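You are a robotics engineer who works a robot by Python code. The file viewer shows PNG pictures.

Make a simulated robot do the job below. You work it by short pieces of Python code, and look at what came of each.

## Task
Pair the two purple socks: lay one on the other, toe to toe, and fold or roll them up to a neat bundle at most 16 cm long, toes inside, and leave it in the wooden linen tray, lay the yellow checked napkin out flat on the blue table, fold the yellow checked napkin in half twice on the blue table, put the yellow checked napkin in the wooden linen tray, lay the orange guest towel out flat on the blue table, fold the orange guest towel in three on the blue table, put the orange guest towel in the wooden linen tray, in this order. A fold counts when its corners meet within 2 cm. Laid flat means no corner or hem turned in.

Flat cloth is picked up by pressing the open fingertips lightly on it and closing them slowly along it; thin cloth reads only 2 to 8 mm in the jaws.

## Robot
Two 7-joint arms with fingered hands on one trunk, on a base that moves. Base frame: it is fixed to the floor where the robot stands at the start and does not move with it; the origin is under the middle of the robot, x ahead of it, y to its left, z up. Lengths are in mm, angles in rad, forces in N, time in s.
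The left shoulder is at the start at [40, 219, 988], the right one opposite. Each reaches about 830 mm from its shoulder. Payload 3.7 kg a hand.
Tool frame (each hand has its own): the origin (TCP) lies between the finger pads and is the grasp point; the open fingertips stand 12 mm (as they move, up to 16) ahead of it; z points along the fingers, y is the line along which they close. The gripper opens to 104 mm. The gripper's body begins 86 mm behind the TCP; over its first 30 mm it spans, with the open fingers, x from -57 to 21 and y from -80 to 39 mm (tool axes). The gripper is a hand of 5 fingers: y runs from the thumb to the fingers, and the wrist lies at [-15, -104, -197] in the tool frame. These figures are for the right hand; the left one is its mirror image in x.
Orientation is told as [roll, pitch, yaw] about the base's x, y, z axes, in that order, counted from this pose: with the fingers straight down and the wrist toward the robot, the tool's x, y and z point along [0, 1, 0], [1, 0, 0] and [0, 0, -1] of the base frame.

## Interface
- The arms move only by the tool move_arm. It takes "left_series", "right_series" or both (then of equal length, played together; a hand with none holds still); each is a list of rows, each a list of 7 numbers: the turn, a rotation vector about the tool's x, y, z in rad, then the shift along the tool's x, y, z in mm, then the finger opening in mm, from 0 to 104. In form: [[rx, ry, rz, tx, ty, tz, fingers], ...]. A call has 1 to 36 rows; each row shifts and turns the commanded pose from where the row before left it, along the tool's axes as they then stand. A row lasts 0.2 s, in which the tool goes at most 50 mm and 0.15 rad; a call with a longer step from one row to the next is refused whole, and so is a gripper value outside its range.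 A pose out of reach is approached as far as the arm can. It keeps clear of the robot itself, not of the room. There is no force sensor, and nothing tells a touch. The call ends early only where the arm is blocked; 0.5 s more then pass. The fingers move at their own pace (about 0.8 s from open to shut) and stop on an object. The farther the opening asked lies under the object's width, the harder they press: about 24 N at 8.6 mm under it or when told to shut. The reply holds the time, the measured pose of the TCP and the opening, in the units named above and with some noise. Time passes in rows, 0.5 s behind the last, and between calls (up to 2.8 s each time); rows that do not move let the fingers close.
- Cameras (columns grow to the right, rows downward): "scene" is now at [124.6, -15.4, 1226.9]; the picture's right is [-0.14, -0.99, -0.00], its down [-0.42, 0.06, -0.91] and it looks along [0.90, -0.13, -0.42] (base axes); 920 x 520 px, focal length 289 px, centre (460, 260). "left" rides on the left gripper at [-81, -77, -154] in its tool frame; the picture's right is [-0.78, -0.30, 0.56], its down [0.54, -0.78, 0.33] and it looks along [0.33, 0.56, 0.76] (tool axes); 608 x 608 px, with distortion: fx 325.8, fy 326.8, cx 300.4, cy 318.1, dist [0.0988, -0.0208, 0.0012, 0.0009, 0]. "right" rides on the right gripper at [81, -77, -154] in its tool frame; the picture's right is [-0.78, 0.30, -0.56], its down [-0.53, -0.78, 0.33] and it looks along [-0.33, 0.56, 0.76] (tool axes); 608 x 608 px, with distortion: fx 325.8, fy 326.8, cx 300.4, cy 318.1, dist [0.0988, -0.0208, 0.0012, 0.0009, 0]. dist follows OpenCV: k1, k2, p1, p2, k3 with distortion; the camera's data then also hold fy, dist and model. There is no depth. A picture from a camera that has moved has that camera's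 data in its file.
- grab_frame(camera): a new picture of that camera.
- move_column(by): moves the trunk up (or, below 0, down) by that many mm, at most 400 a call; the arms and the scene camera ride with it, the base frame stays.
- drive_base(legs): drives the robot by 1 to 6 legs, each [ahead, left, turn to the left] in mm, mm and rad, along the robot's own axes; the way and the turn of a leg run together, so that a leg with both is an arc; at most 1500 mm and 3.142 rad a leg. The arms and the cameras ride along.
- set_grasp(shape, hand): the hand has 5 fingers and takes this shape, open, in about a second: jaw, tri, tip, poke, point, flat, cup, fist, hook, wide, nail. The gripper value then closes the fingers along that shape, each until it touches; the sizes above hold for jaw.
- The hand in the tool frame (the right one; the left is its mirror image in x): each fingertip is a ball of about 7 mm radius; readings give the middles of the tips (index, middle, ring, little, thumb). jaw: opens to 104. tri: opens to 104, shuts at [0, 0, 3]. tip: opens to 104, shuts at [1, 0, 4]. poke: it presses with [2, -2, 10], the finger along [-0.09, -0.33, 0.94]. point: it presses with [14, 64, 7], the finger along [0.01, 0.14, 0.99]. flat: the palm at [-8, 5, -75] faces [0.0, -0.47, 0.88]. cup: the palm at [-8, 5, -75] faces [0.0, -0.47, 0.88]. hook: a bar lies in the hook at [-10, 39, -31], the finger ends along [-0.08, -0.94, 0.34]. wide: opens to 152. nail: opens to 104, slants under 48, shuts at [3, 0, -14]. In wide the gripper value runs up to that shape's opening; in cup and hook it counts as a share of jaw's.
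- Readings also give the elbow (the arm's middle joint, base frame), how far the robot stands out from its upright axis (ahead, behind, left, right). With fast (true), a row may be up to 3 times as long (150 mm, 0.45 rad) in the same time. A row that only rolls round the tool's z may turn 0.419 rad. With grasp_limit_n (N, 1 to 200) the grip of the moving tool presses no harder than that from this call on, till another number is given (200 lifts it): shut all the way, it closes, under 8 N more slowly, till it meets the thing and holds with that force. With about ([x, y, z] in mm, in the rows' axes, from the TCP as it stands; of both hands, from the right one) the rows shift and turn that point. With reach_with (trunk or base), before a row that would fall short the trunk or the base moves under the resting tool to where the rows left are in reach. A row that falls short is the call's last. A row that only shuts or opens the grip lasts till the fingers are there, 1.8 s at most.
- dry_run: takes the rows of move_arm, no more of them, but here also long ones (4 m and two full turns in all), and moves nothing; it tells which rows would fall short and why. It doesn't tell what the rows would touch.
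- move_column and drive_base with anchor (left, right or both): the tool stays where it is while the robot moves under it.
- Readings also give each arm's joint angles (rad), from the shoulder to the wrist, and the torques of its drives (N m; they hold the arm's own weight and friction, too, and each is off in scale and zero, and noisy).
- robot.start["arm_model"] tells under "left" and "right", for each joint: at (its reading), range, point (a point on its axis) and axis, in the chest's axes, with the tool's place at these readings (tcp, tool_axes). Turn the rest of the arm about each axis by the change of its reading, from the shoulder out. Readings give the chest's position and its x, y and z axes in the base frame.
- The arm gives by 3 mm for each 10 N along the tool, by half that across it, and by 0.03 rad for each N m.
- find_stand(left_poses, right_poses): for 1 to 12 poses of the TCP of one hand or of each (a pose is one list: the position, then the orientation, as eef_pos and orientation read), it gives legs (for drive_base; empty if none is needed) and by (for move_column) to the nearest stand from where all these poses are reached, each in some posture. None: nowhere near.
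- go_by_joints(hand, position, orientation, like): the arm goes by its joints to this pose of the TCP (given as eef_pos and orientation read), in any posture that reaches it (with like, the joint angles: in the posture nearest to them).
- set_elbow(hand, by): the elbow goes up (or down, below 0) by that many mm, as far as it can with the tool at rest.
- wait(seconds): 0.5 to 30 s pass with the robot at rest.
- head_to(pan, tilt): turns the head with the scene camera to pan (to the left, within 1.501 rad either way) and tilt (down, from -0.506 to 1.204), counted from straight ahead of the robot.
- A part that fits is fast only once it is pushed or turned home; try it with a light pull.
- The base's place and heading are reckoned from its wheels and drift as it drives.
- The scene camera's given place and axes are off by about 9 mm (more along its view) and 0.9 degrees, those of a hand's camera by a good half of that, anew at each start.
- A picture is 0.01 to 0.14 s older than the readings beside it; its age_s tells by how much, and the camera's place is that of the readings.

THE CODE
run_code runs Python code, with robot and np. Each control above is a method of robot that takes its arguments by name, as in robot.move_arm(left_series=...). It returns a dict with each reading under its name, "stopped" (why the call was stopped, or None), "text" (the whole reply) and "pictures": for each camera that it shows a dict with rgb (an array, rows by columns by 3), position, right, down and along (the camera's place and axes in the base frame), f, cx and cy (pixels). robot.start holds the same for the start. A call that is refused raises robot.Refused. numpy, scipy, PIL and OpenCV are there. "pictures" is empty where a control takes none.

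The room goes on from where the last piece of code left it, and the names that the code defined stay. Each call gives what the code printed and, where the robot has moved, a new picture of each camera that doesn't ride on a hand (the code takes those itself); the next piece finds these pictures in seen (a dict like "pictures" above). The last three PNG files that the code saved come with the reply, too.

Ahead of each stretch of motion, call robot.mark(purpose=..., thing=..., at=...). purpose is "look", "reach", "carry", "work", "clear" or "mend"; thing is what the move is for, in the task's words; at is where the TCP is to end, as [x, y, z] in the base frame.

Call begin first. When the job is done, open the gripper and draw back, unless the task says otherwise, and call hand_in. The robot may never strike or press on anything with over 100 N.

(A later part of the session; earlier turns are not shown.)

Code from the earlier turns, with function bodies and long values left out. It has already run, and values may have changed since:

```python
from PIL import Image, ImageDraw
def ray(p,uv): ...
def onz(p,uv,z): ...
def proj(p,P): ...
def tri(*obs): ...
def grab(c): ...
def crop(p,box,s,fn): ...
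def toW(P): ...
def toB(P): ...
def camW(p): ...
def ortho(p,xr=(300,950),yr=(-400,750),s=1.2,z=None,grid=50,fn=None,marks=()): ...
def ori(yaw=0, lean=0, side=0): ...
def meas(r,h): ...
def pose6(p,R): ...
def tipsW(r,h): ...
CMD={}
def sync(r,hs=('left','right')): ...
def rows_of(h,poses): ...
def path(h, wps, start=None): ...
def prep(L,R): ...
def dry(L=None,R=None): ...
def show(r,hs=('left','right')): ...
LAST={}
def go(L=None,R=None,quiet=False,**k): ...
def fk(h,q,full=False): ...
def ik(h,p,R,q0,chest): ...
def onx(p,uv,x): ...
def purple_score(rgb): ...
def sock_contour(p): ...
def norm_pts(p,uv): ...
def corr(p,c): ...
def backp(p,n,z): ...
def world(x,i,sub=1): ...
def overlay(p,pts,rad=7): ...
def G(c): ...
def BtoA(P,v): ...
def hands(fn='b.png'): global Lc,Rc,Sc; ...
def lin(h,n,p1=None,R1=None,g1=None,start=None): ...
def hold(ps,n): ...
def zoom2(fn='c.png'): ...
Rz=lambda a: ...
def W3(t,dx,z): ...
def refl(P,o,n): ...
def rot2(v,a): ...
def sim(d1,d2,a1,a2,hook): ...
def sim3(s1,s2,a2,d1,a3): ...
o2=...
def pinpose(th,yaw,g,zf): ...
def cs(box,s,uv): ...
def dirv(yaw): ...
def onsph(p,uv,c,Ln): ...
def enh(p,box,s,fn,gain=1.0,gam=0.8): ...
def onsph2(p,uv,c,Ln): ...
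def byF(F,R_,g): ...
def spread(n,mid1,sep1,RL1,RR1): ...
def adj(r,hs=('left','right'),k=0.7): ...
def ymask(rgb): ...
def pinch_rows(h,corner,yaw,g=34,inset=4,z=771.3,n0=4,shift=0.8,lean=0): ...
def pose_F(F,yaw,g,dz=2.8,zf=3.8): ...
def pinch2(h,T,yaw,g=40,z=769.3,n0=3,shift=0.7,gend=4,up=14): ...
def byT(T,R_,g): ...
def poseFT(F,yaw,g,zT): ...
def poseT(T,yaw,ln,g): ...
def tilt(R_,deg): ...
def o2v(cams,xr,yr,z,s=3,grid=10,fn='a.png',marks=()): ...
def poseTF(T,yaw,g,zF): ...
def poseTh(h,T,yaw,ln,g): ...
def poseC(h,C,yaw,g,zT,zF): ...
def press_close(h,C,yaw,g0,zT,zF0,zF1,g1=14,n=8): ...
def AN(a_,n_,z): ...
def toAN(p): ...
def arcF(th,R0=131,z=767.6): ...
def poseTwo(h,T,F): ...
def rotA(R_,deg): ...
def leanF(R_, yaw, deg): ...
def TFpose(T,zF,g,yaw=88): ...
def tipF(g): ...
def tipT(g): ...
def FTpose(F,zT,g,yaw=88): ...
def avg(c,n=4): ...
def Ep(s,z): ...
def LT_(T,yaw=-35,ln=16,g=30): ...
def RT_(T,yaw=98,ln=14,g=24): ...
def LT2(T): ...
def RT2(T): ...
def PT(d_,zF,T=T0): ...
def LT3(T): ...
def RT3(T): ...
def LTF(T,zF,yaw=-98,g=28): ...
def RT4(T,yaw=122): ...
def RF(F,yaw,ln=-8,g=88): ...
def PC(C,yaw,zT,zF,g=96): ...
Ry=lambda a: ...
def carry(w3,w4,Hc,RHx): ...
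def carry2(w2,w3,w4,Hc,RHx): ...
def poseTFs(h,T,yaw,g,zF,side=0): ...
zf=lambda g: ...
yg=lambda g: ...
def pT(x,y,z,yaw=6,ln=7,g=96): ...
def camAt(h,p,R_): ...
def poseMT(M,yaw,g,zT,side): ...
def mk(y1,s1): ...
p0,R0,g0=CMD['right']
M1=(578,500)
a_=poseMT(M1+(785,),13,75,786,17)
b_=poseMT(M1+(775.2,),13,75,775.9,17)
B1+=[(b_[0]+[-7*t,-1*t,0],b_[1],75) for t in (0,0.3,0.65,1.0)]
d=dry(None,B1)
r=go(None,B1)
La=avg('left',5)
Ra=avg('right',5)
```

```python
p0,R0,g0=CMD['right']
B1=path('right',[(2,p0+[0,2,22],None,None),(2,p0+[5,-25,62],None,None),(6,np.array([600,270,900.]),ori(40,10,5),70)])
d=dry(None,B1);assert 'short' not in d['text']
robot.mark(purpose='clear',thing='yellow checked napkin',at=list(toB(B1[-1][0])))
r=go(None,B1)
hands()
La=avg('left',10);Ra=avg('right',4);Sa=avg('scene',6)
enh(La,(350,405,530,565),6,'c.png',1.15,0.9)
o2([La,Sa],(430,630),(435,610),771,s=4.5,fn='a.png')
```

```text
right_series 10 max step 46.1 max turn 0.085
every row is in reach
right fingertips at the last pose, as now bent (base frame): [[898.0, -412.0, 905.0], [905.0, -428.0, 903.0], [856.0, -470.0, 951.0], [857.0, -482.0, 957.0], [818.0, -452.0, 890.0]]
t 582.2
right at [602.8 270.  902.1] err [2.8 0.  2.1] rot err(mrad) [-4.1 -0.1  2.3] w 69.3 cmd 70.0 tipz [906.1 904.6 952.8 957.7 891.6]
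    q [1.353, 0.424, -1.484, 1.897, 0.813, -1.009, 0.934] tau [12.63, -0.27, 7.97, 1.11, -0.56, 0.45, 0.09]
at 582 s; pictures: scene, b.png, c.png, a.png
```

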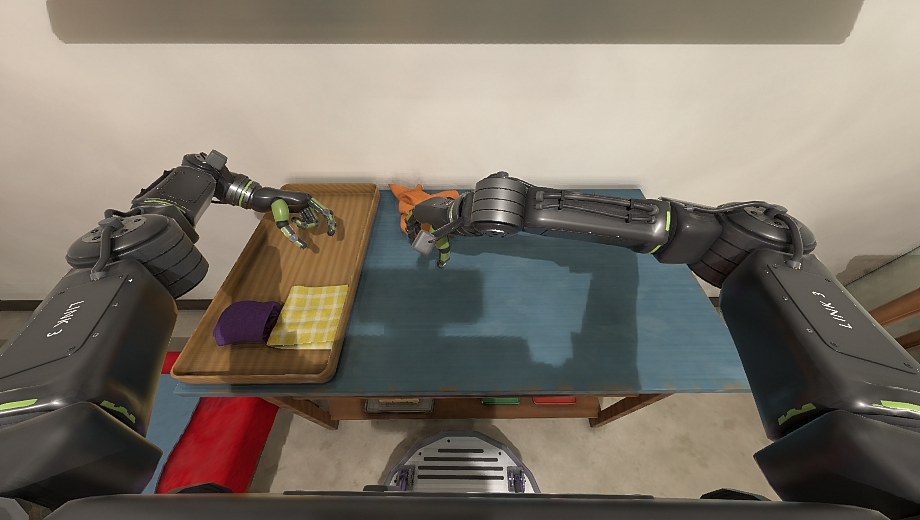

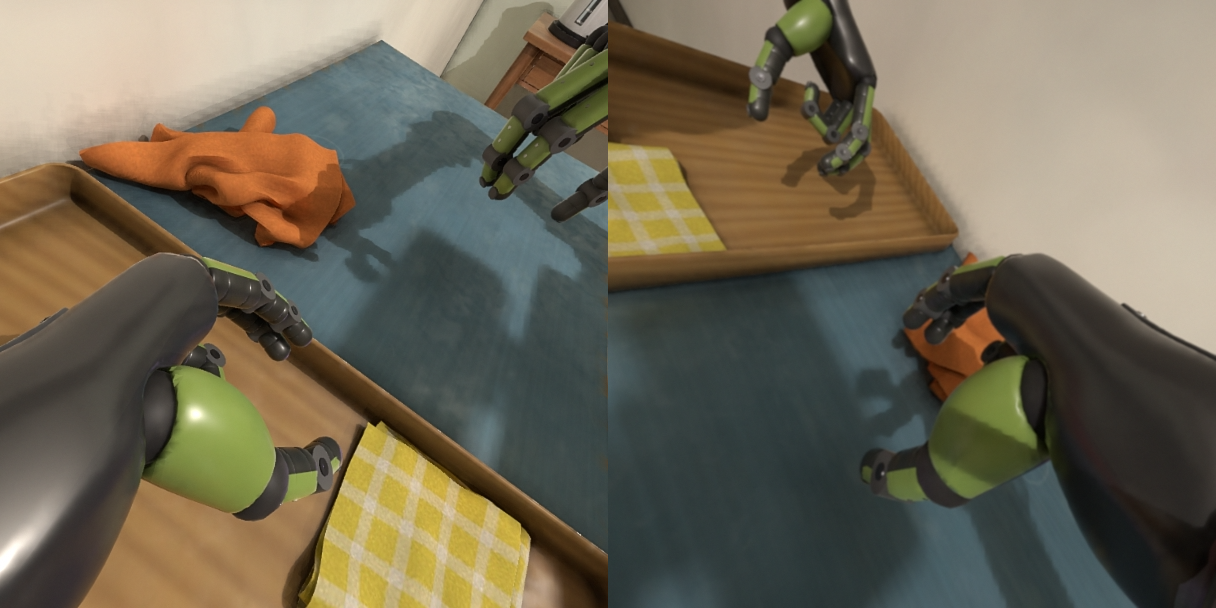

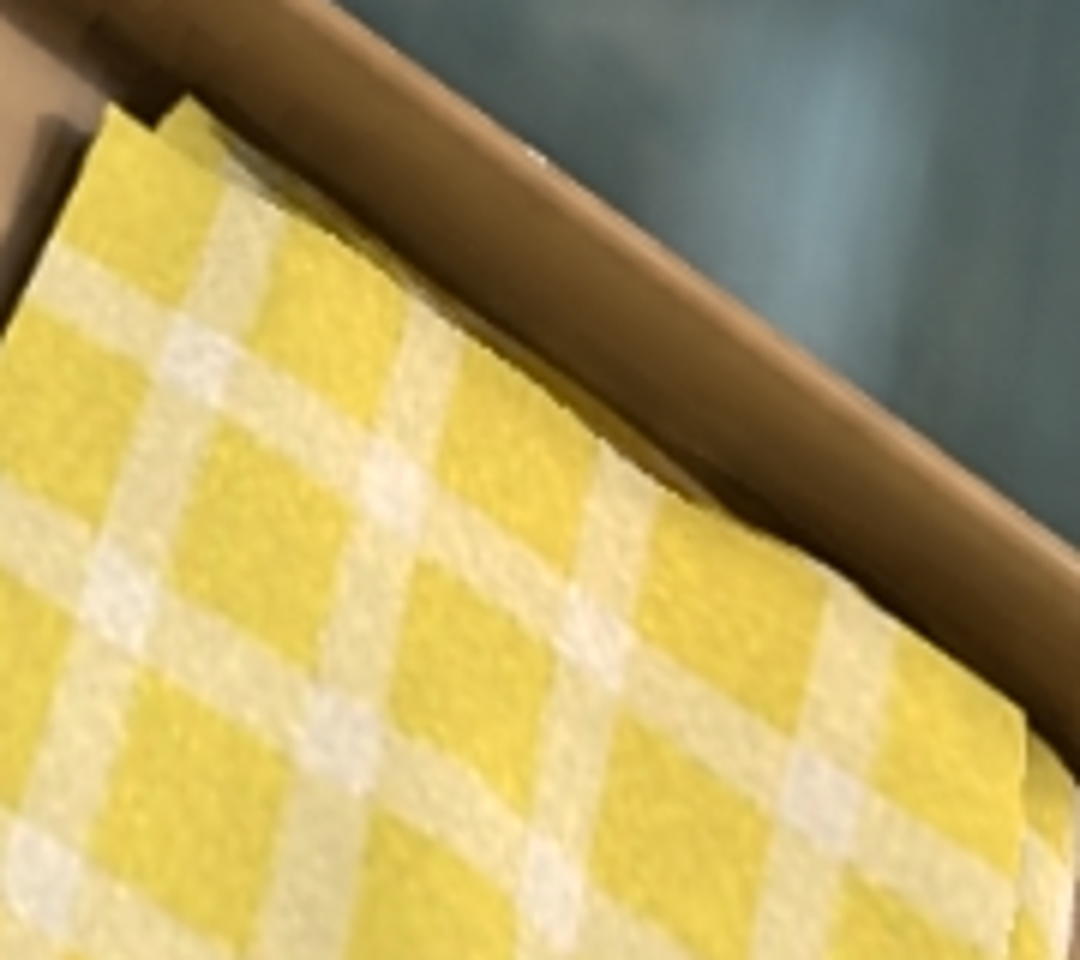

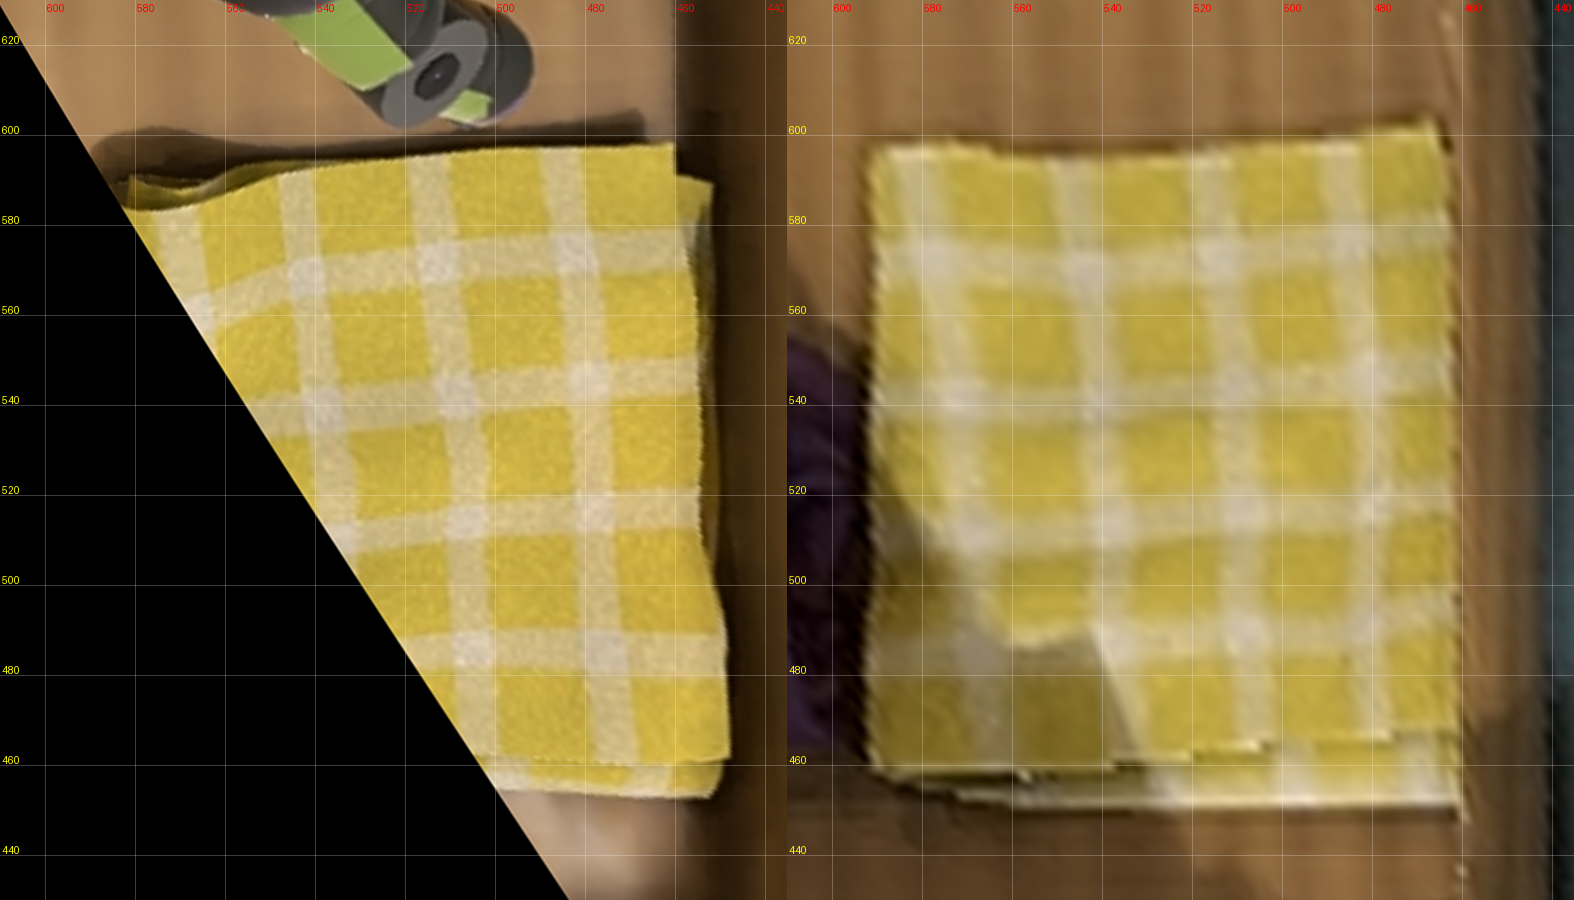

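```python
fr=np.mean([G('left')['rgb'].astype(np.float32) for _ in range(30)],0)
import cv2
def show2(fr,box,s,fn,lo,hi,gam=0.7):
    a=fr[box[1]:box[3],box[0]:box[2]];a=np.clip((a-lo)/(hi-lo),0,1)**gam
    Image.fromarray((cv2.resize(a,None,fx=s,fy=s,interpolation=cv2.INTER_CUBIC).clip(0,1)*255).astype(np.uint8)).save(fn)
show2(fr,(355,412,425,472),15,'a.png',5,170)
show2(fr,(410,440,490,505),13,'c.png',5,170)
print(LAST['r']['t'])
```

```text
582.2
at 582 s; pictures: a.png, c.png
```

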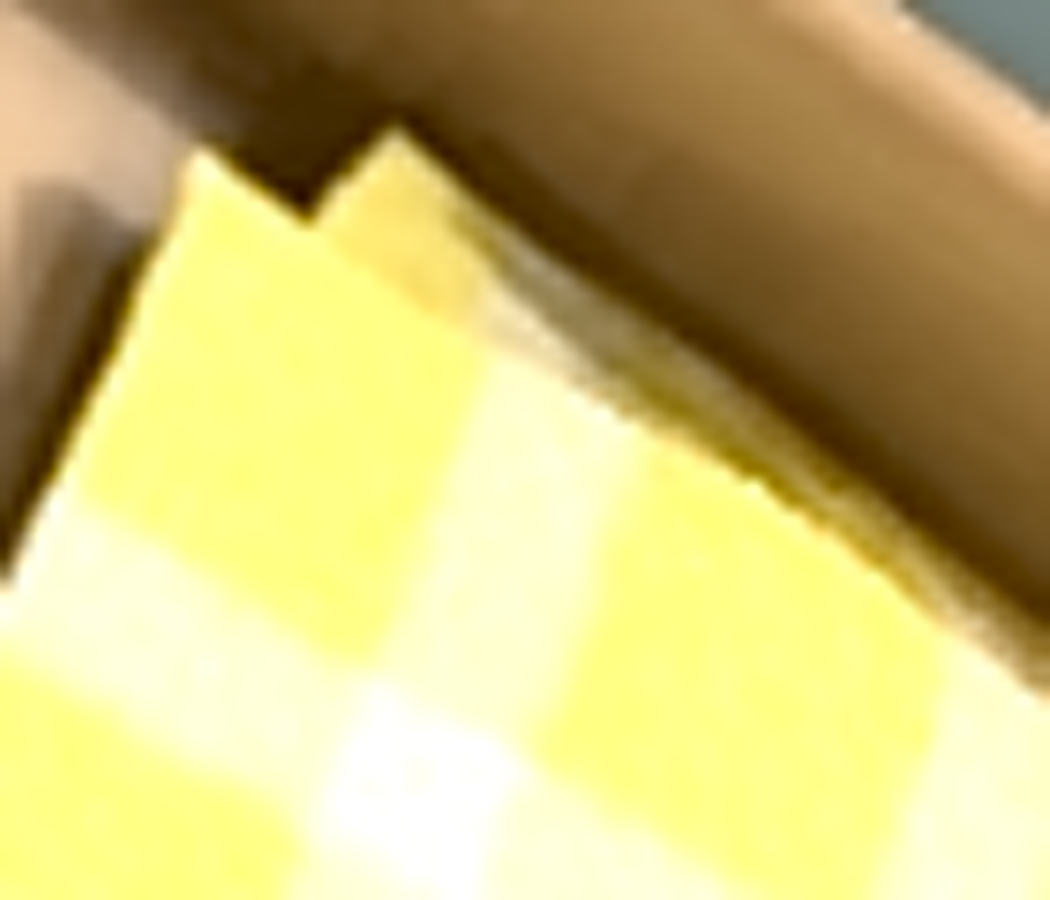

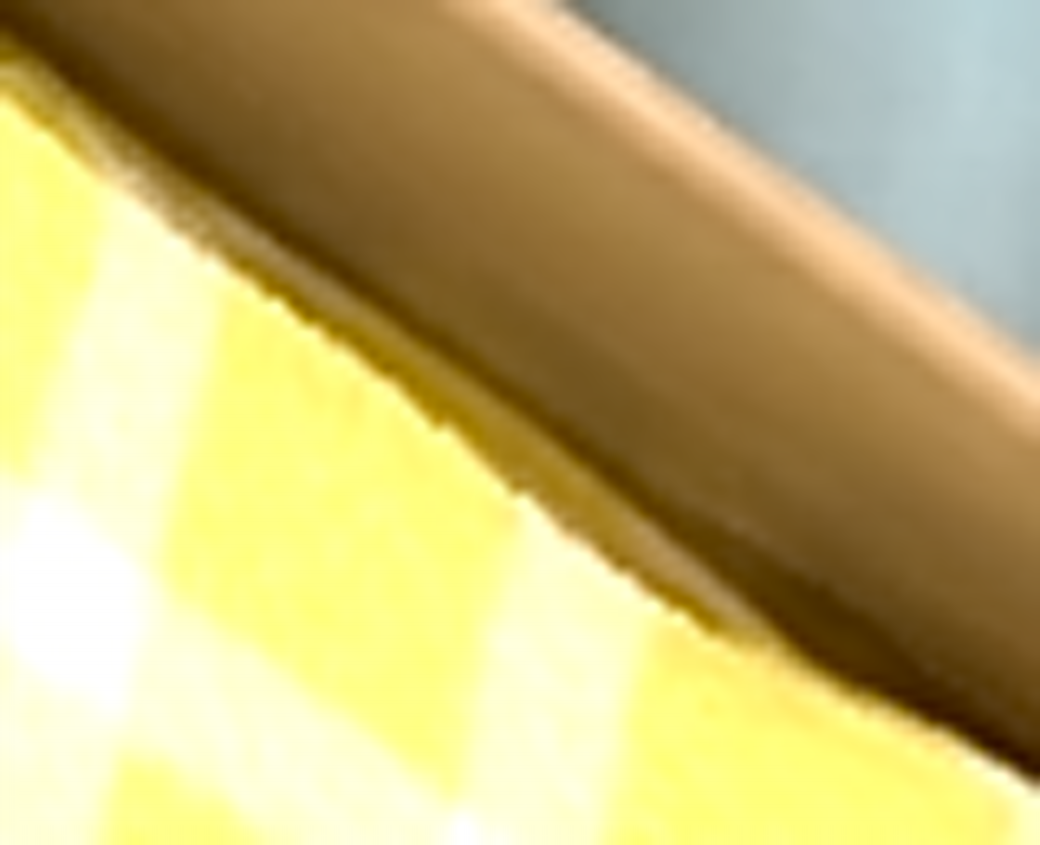

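```python
def pR(x,y,z,yaw=52,ln=8,g=90): return poseTh('right',np.array([x,y,z],float),yaw,ln,g)
B1=path('right',[(5,)+tuple(pR(545,440,835)),(3,)+tuple(pR(546,482,800)),(3,)+tuple(pR(545,484,777.3))])
B1+=[pR(x,484-(545-x)*0.1,777.0) for x in (542,538,534,531)]
d=dry(None,B1);assert 'short' not in d['text']
La_ref=La
robot.mark(purpose='mend',thing='yellow checked napkin',at=list(toB(B1[-1][0])))
r=go(None,B1)
print(tipsW(r,'right'))
La=avg('left',5);Ra=avg('right',4)
o2([La,Ra],(430,630),(435,610),771,s=4.5,fn='a.png')
```

```text
right_series 15 max step 54.1 max turn 0.043
right hand would fall short: row 8, 9, 10, 11, 12, 13, 14, 15 (row 8: the arm would meet the robot's body; short by 4.0 mm and 0.0 rad; the last pose is in reach with the trunk moved by -50.0 mm; with reach_with the robot looks for a place from which the rows are in reach)
right fingertips at the last pose, as now bent (base frame): [[938.0, -155.0, 788.0], [947.0, -170.0, 788.0], [909.0, -215.0, 840.0], [912.0, -225.0, 846.0], [872.0, -209.0, 777.0]]
Traceback (most recent call last):
  File "code262", line 4, in <module>
    d=dry(None,B1);assert 'short' not in d['text']
                          ^^^^^^^^^^^^^^^^^^^^^^^^
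AssertionError
at 582 s; pictures: scene
```

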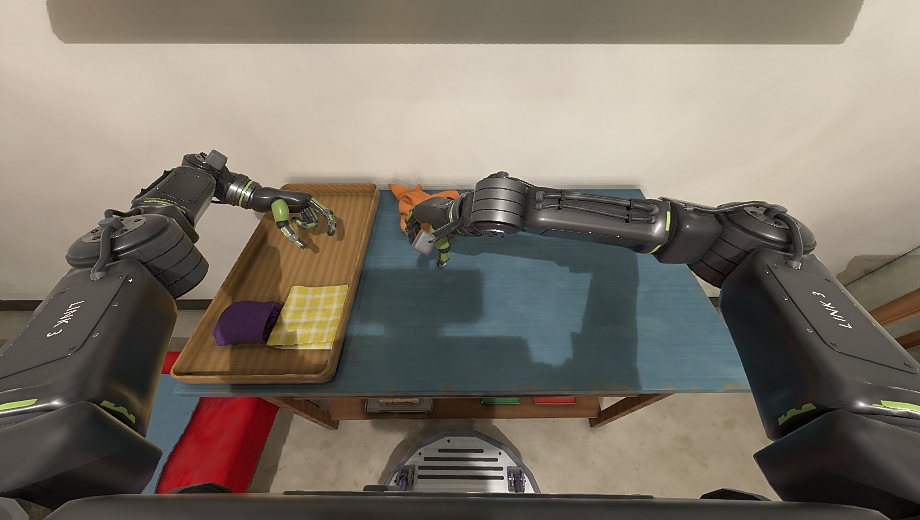

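```python
def pR(x,y,z,yaw=62,ln=13,g=90,sd=4):
    R_=ori(yaw,ln,sd);return np.array([x,y,z],float)-R_@tipT(g),R_,g
B1=path('right',[(6,)+tuple(pR(542,440,835)),(3,)+tuple(pR(541,481,802)),(3,)+tuple(pR(540,483,777.3))])
B1+=[pR(x,483-(540-x)*0.1,777.0) for x in (537,533,529,526)]
d=dry(None,B1+[pR(x,478,777.0) for x in (510,495,480)]);print('short' in d['text'])
```

```text
right_series 19 max step 45.1 max turn 0.064
every row is in reach
right fingertips at the last pose, as now bent (base frame): [[876.0, -132.0, 797.0], [888.0, -145.0, 796.0], [857.0, -201.0, 841.0], [863.0, -212.0, 847.0], [821.0, -195.0, 778.0]]
False
at 582 s; pictures: scene
```

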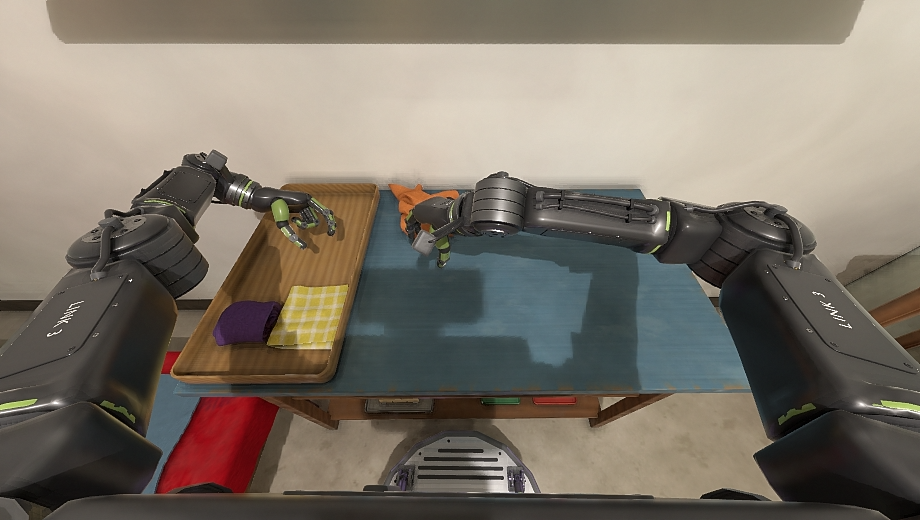

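```python
La_ref=La
robot.mark(purpose='mend',thing='yellow checked napkin',at=list(toB(B1[-1][0])))
r=go(None,B1)
print(tipsW(r,'right'))
La=avg('left',5);Ra=avg('right',4)
o2([La,Ra],(430,630),(435,610),771,s=4.5,fn='a.png')
```

```text
t 585.7
right at [551.6 524.7 792. ] err [ 1.4 -0.9  1.2] rot err(mrad) [-4.6  6.  -2.4] w 89.3 cmd 90 tipz [799.7 799.5 842.1 847.1 777.2]
    q [1.147, -0.312, -1.616, 1.065, 0.836, -0.625, 0.538] tau [11.69, -4.08, 7.36, 2.07, -0.28, 0.66, 0.07]
[[567.8 575.  799.7]
 [583.4 565.  799.5]
 [568.3 494.4 842.1]
 [576.8 486.5 847.1]
 [527.7 479.1 777.2]]
at 586 s; pictures: scene, a.png
```

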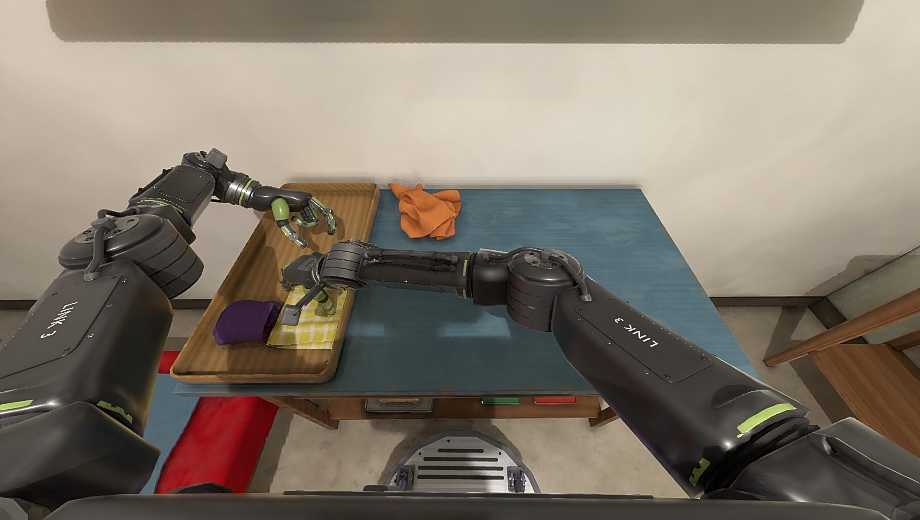

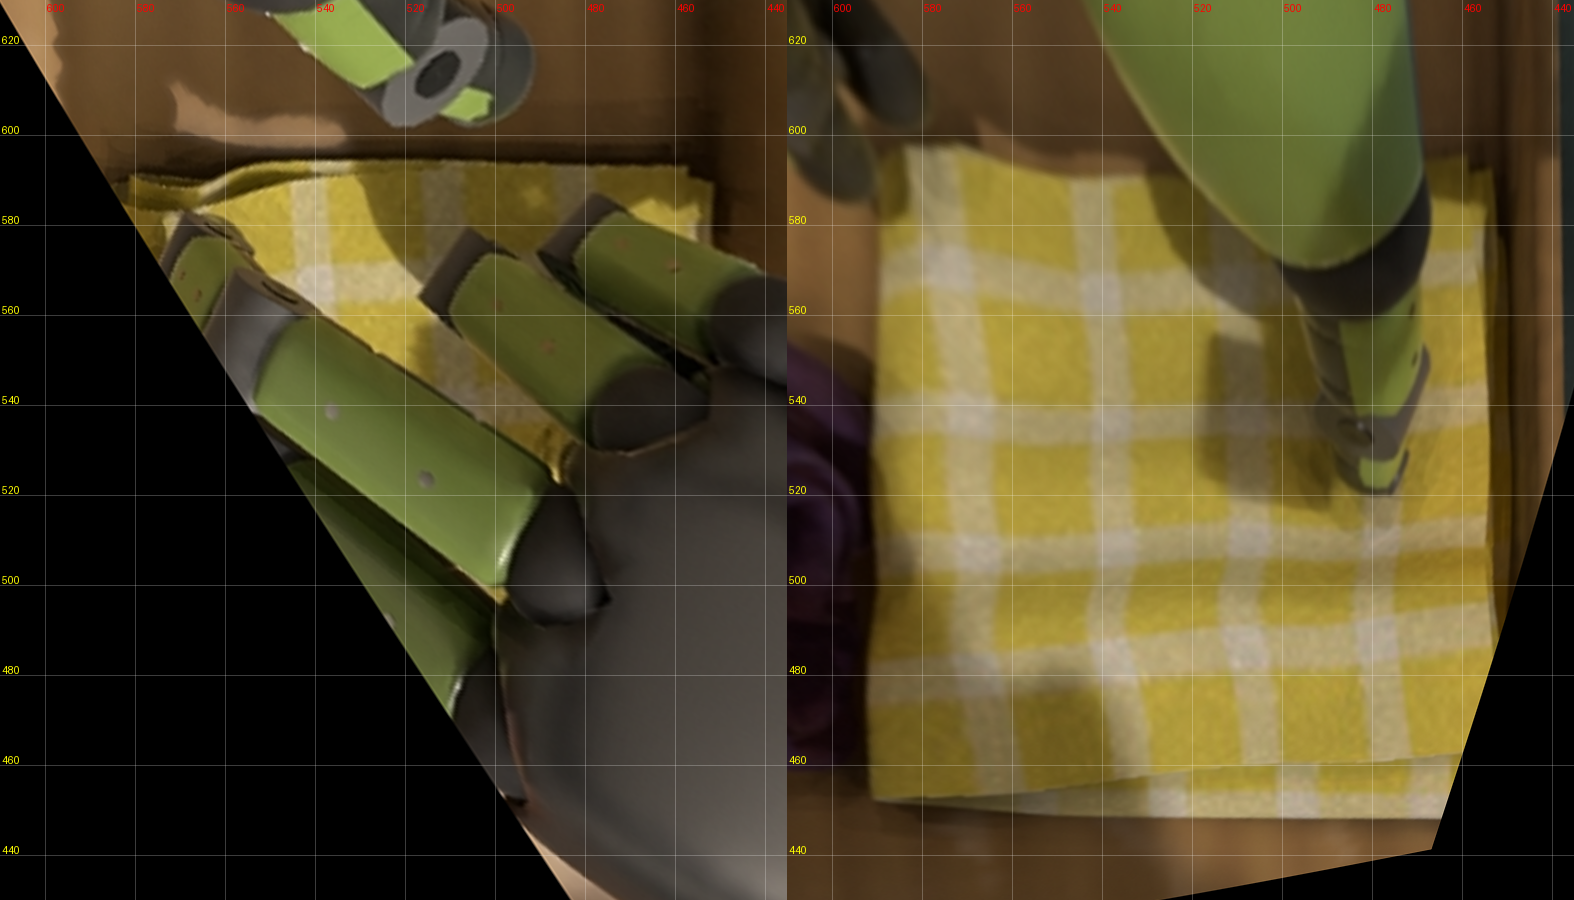

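```python
B1=[pR(x,481.5,777.0) for x in (522,517,512,507,503)]
robot.mark(purpose='mend',thing='yellow checked napkin',at=list(toB(B1[-1][0])))
r=go(None,B1)
print(tipsW(r,'right'))
La=avg('left',5);Ra=avg('right',4)
o2([La,Ra],(430,630),(435,610),771,s=4.5,fn='a.png')
```

```text
t 587.3
right at [528.8 525.  790.2] err [ 1.7 -0.5 -0.6] rot err(mrad) [-4.6  6.  -2.4] w 89.3 cmd 90 tipz [797.9 797.7 840.3 845.3 775.4]
    q [1.121, -0.295, -1.614, 1.159, 0.733, -0.679, 0.632] tau [10.58, -4.65, 6.8, 1.96, -0.35, 0.77, 0.08]
[[545.1 575.2 797.9]
 [560.7 565.3 797.7]
 [545.6 494.7 840.3]
 [554.1 486.8 845.3]
 [504.9 479.4 775.4]]
at 587 s; pictures: scene, a.png
```

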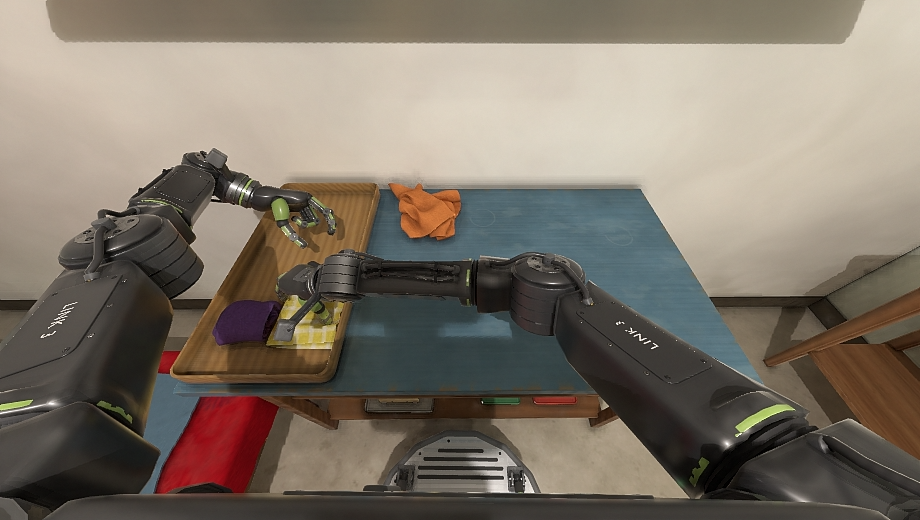

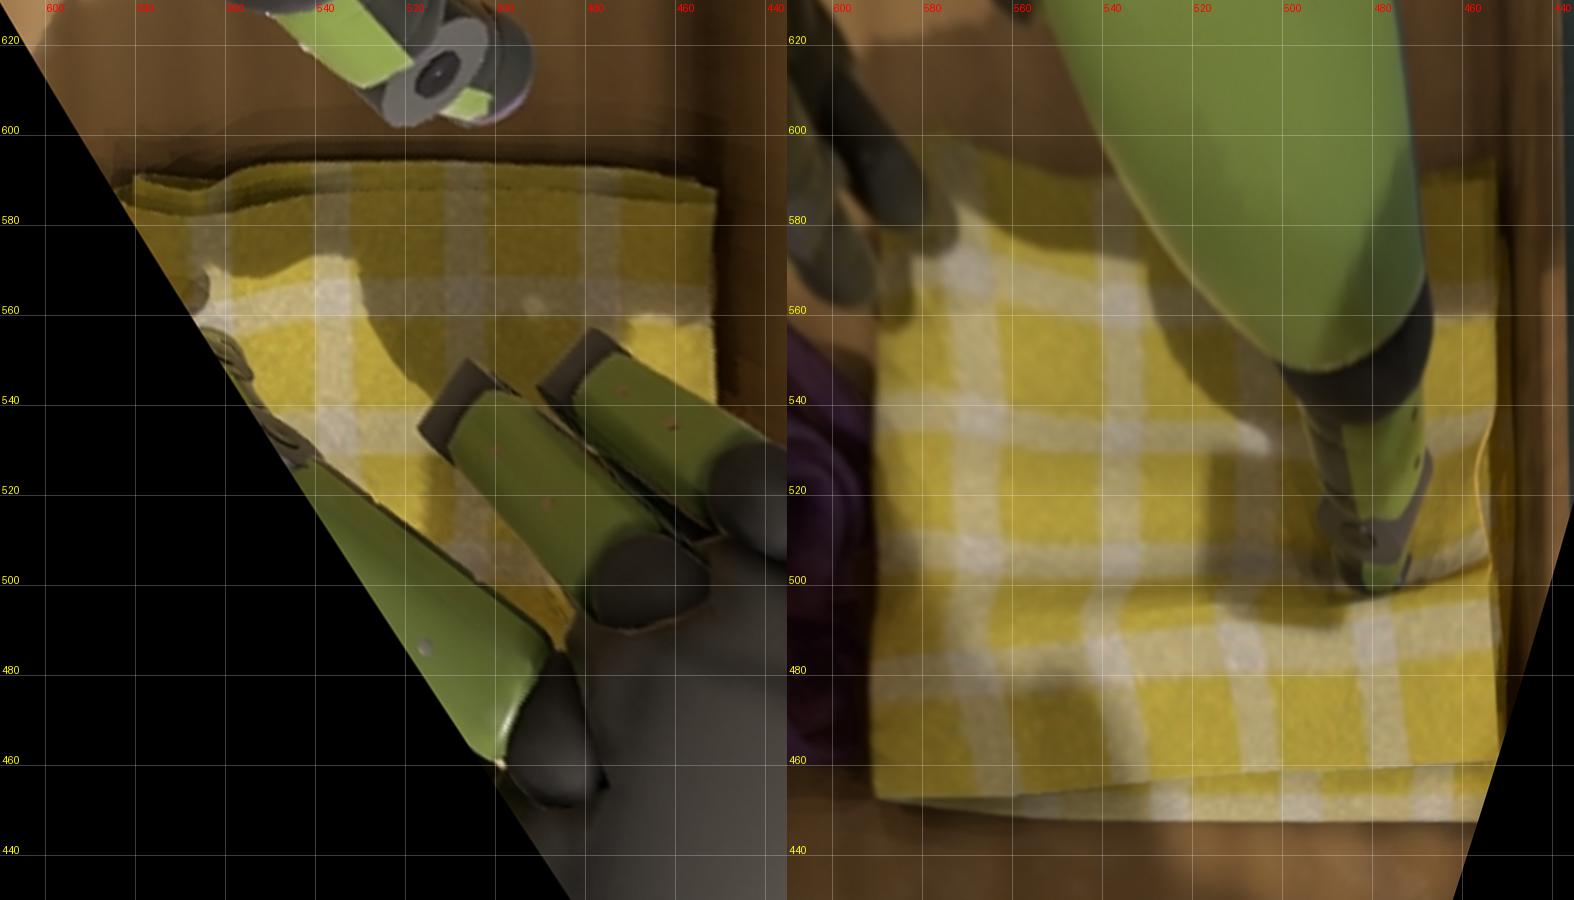

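```python
B1=[pR(x,481.5,z) for x,z in ((498,777.6),(493,778),(488,778),(483,778),(479,778))]
robot.mark(purpose='mend',thing='yellow checked napkin',at=list(toB(B1[-1][0])))
r=go(None,B1)
print(tipsW(r,'right'))
La=avg('left',5);Ra=avg('right',4)
o2([La,Ra],(430,630),(435,610),771,s=4.5,fn='a.png')
```

```text
t 588.8
right at [503.1 526.  792.2] err [-0.1  0.5  0.4] rot err(mrad) [-4.6  6.  -2.4] w 89.3 cmd 90 tipz [799.9 799.7 842.3 847.3 777.4]
    q [1.091, -0.286, -1.613, 1.244, 0.646, -0.738, 0.709] tau [10.89, -4.85, 7.16, 3.19, -0.43, 0.56, 0.05]
[[519.3 576.2 799.9]
 [534.9 566.3 799.7]
 [519.8 495.7 842.3]
 [528.3 487.8 847.3]
 [479.2 480.4 777.4]]
at 589 s; pictures: scene, a.png
```

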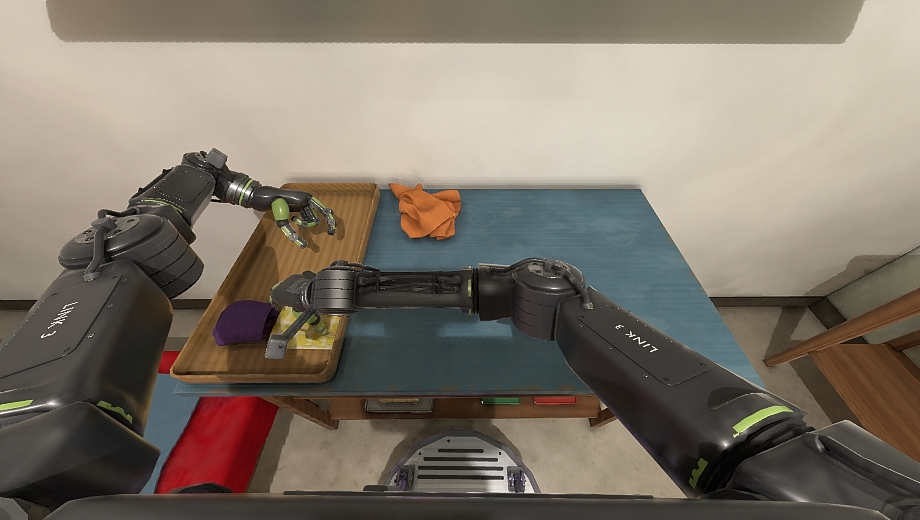

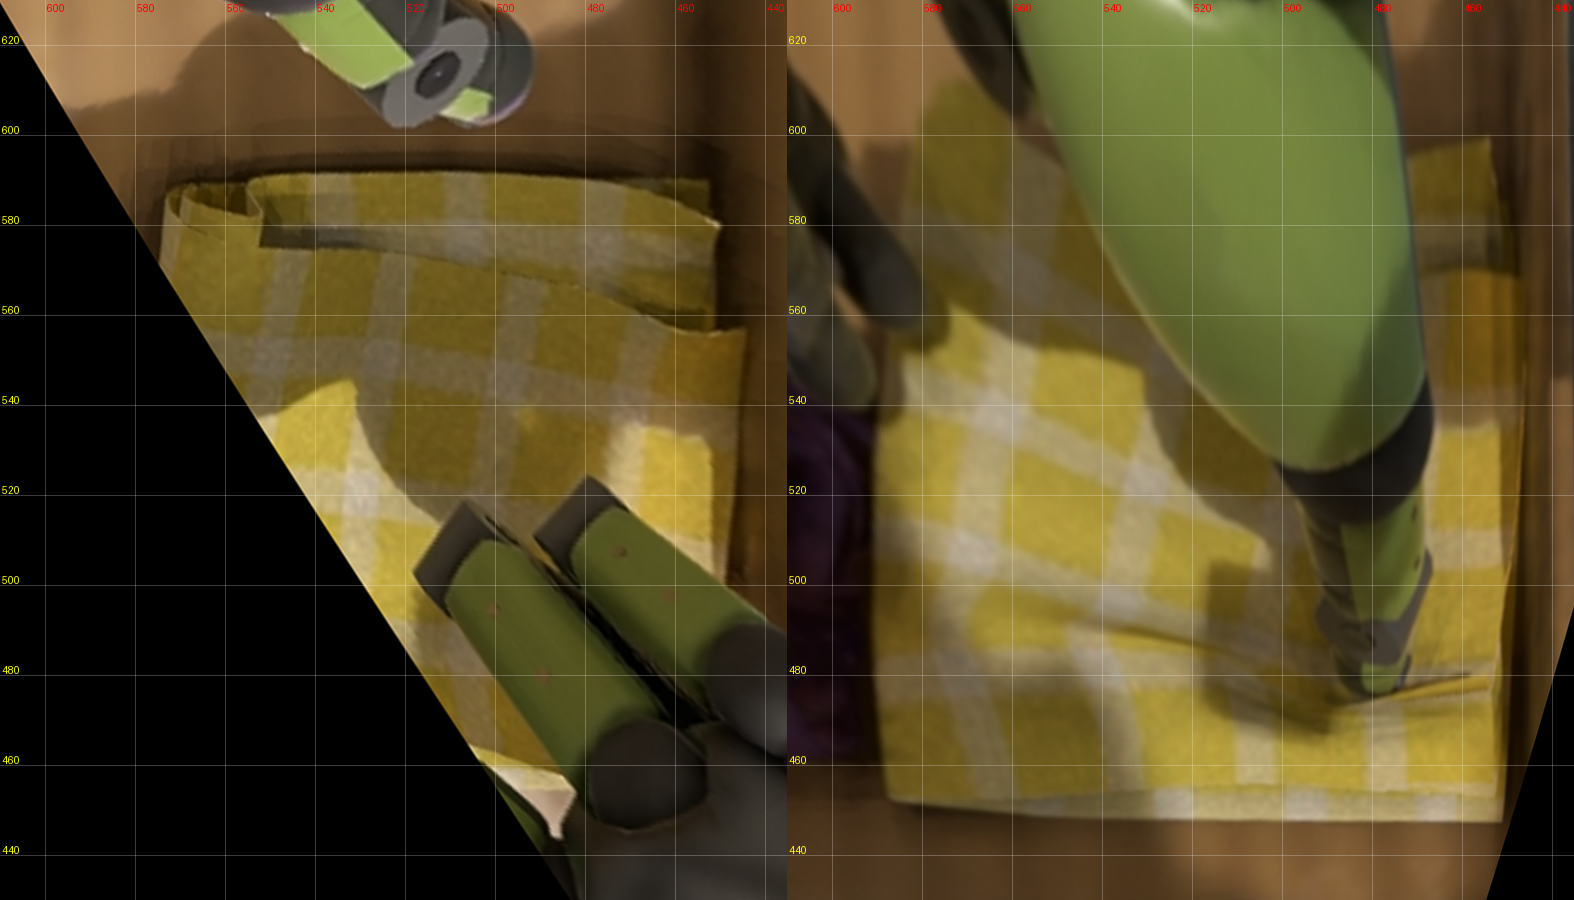

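```python
B1=path('right',[(2,)+tuple(pR(486,480,790)),(4,)+tuple(pR(540,476,793)),(3,)+tuple(pR(547,476,777.2))])
B1+=[pR(x,476+(x-547)*0.35,777.0) for x in (550,554,558,561)]
d=dry(None,B1);assert 'short' not in d['text']
robot.mark(purpose='mend',thing='yellow checked napkin',at=list(toB(B1[-1][0])))
r=go(None,B1)
print(tipsW(r,'right'))
La=avg('left',5);Ra=avg('right',4)
o2([La,Ra],(430,630),(435,610),771,s=4.5,fn='a.png')
```

```text
right_series 13 max step 17.1 max turn 0.000
every row is in reach
right fingertips at the last pose, as now bent (base frame): [[960.0, -149.0, 799.0], [973.0, -162.0, 797.0], [935.0, -225.0, 841.0], [940.0, -235.0, 846.0], [891.0, -226.0, 776.0]]
t 591.9
right at [586.5 524.1 789.5] err [ 1.4 -0.8 -1.3] rot err(mrad) [-5.5  6.5 -2.4] w 89.3 cmd 90 tipz [797.2 796.9 839.6 844.6 774.7]
    q [1.157, -0.353, -1.585, 0.888, 1.019, -0.567, 0.311] tau [11.76, -3.86, 6.26, 1.99, -0.21, 0.86, 0.05]
[[602.7 574.4 797.2]
 [618.4 564.5 796.9]
 [603.2 493.9 839.6]
 [611.7 486.  844.6]
 [562.6 478.5 774.7]]
at 592 s; pictures: scene, a.png
```

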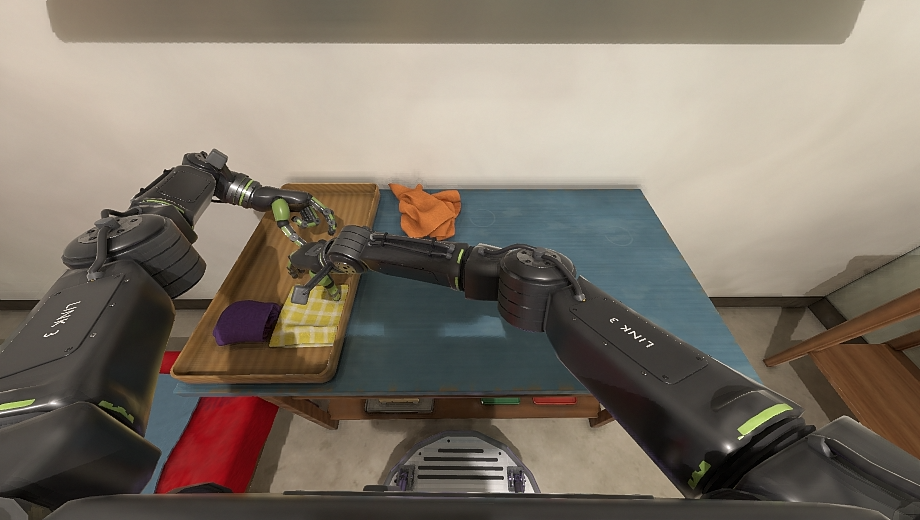

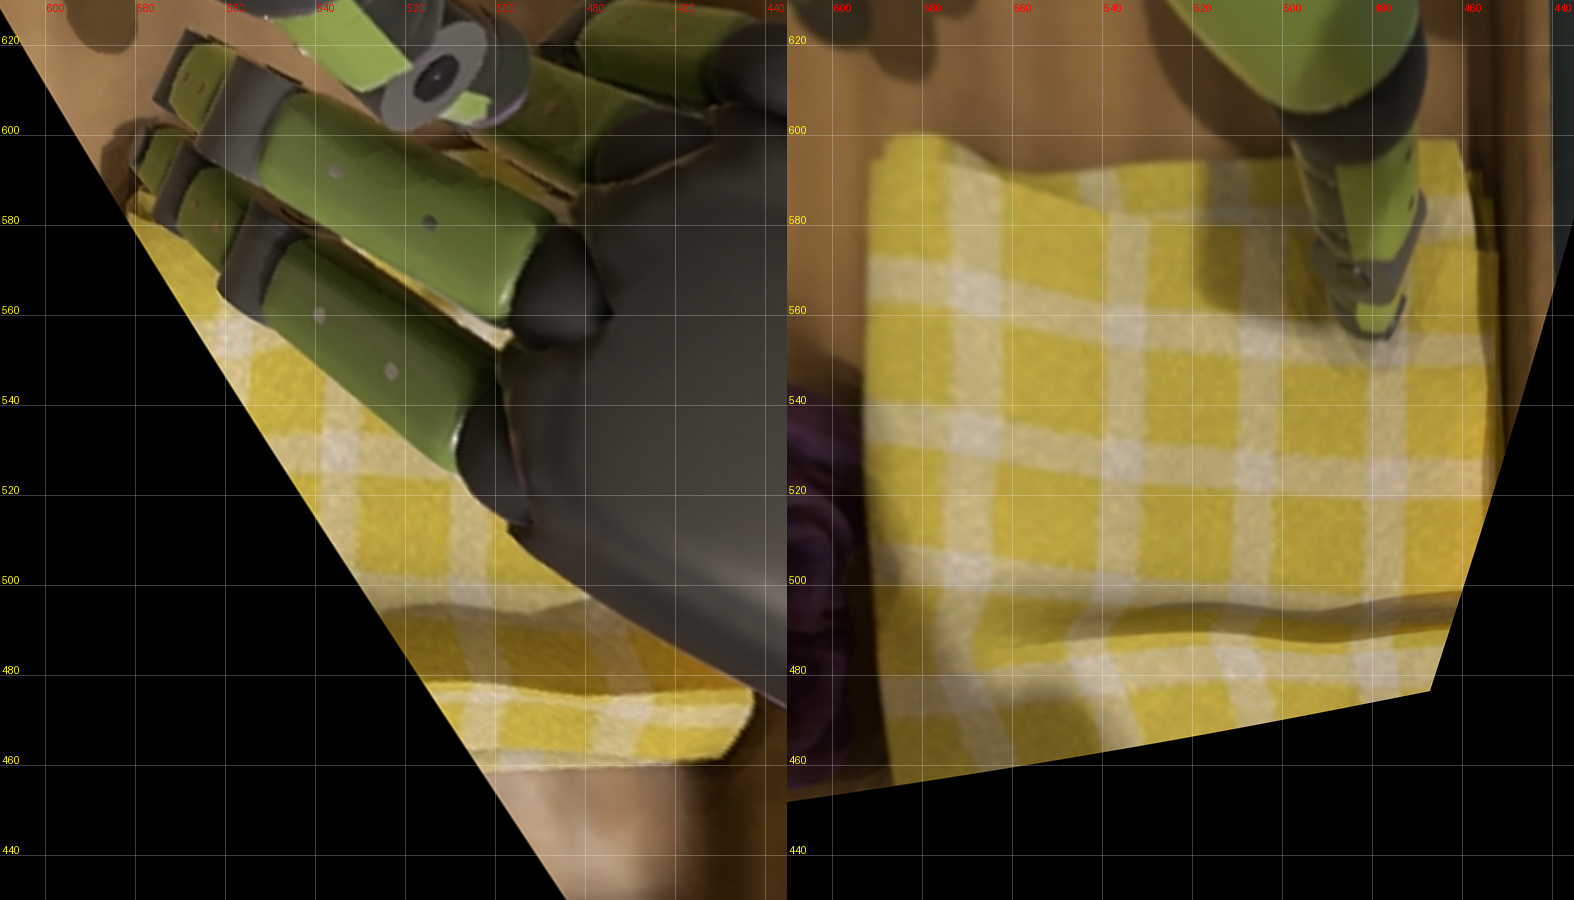

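```python
B1=[pR(561,481,779.0)]+[pR(x,481+(x-561)*0.2,779.0) for x in (564,567,570,572)]
pl,Rl,gl=CMD['left']
L=path('left',[(4,pl+[0,8,28],None,None)])
d=dry(L,B1);assert 'short' not in d['text']
robot.mark(purpose='mend',thing='yellow checked napkin',at=list(toB(B1[-1][0])))
r=go(L,B1)
print(tipsW(r,'right'))
La=avg('left',3);Ra=avg('right',6)
o2([La,Ra],(430,630),(435,610),771,s=4.5,fn='a.png')
```

```text
left_series 5 max step 8.9 max turn 0.000
right_series 5 max step 3.1 max turn 0.000
every row is in reach
left fingertips at the last pose, as now bent (base frame): [[1007.0, -246.0, 892.0], [1015.0, -239.0, 879.0], [1046.0, -180.0, 908.0], [1056.0, -172.0, 904.0], [980.0, -186.0, 895.0]]
right fingertips at the last pose, as now bent (base frame): [[971.0, -151.0, 801.0], [984.0, -163.0, 799.0], [946.0, -226.0, 843.0], [951.0, -237.0, 848.0], [902.0, -227.0, 778.0]]
t 593.9
left at [660.9 527.1 891.7] err [ 0.9 -0.9 -1.3] rot err(mrad) [ 15.2 -19.6  15.7] w 49.0 cmd 50.0 tipz [891.5 879.  908.3 904.1 893.6]
    q [1.354, 0.663, -1.47, 0.368, 2.436, -1.714, -0.665] tau [15.76, 2.17, 3.05, 0.66, 0.86, -0.39, 0.03]
right at [598.2 526.1 792.7] err [ 2.1 -1.1 -0.1] rot err(mrad) [-4.6  6.  -2.4] w 89.3 cmd 90 tipz [800.4 800.2 842.8 847.8 777.9]
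    q [1.162, -0.38, -1.566, 0.812, 1.089, -0.557, 0.216] tau [12.74, -4.26, 5.52, 2.26, -0.13, 0.72, 0.07]
[[614.4 576.3 800.4]
 [630.1 566.4 800.2]
 [614.9 495.8 842.8]
 [623.4 487.9 847.8]
 [574.3 480.5 777.9]]
at 594 s; pictures: scene, a.png
```

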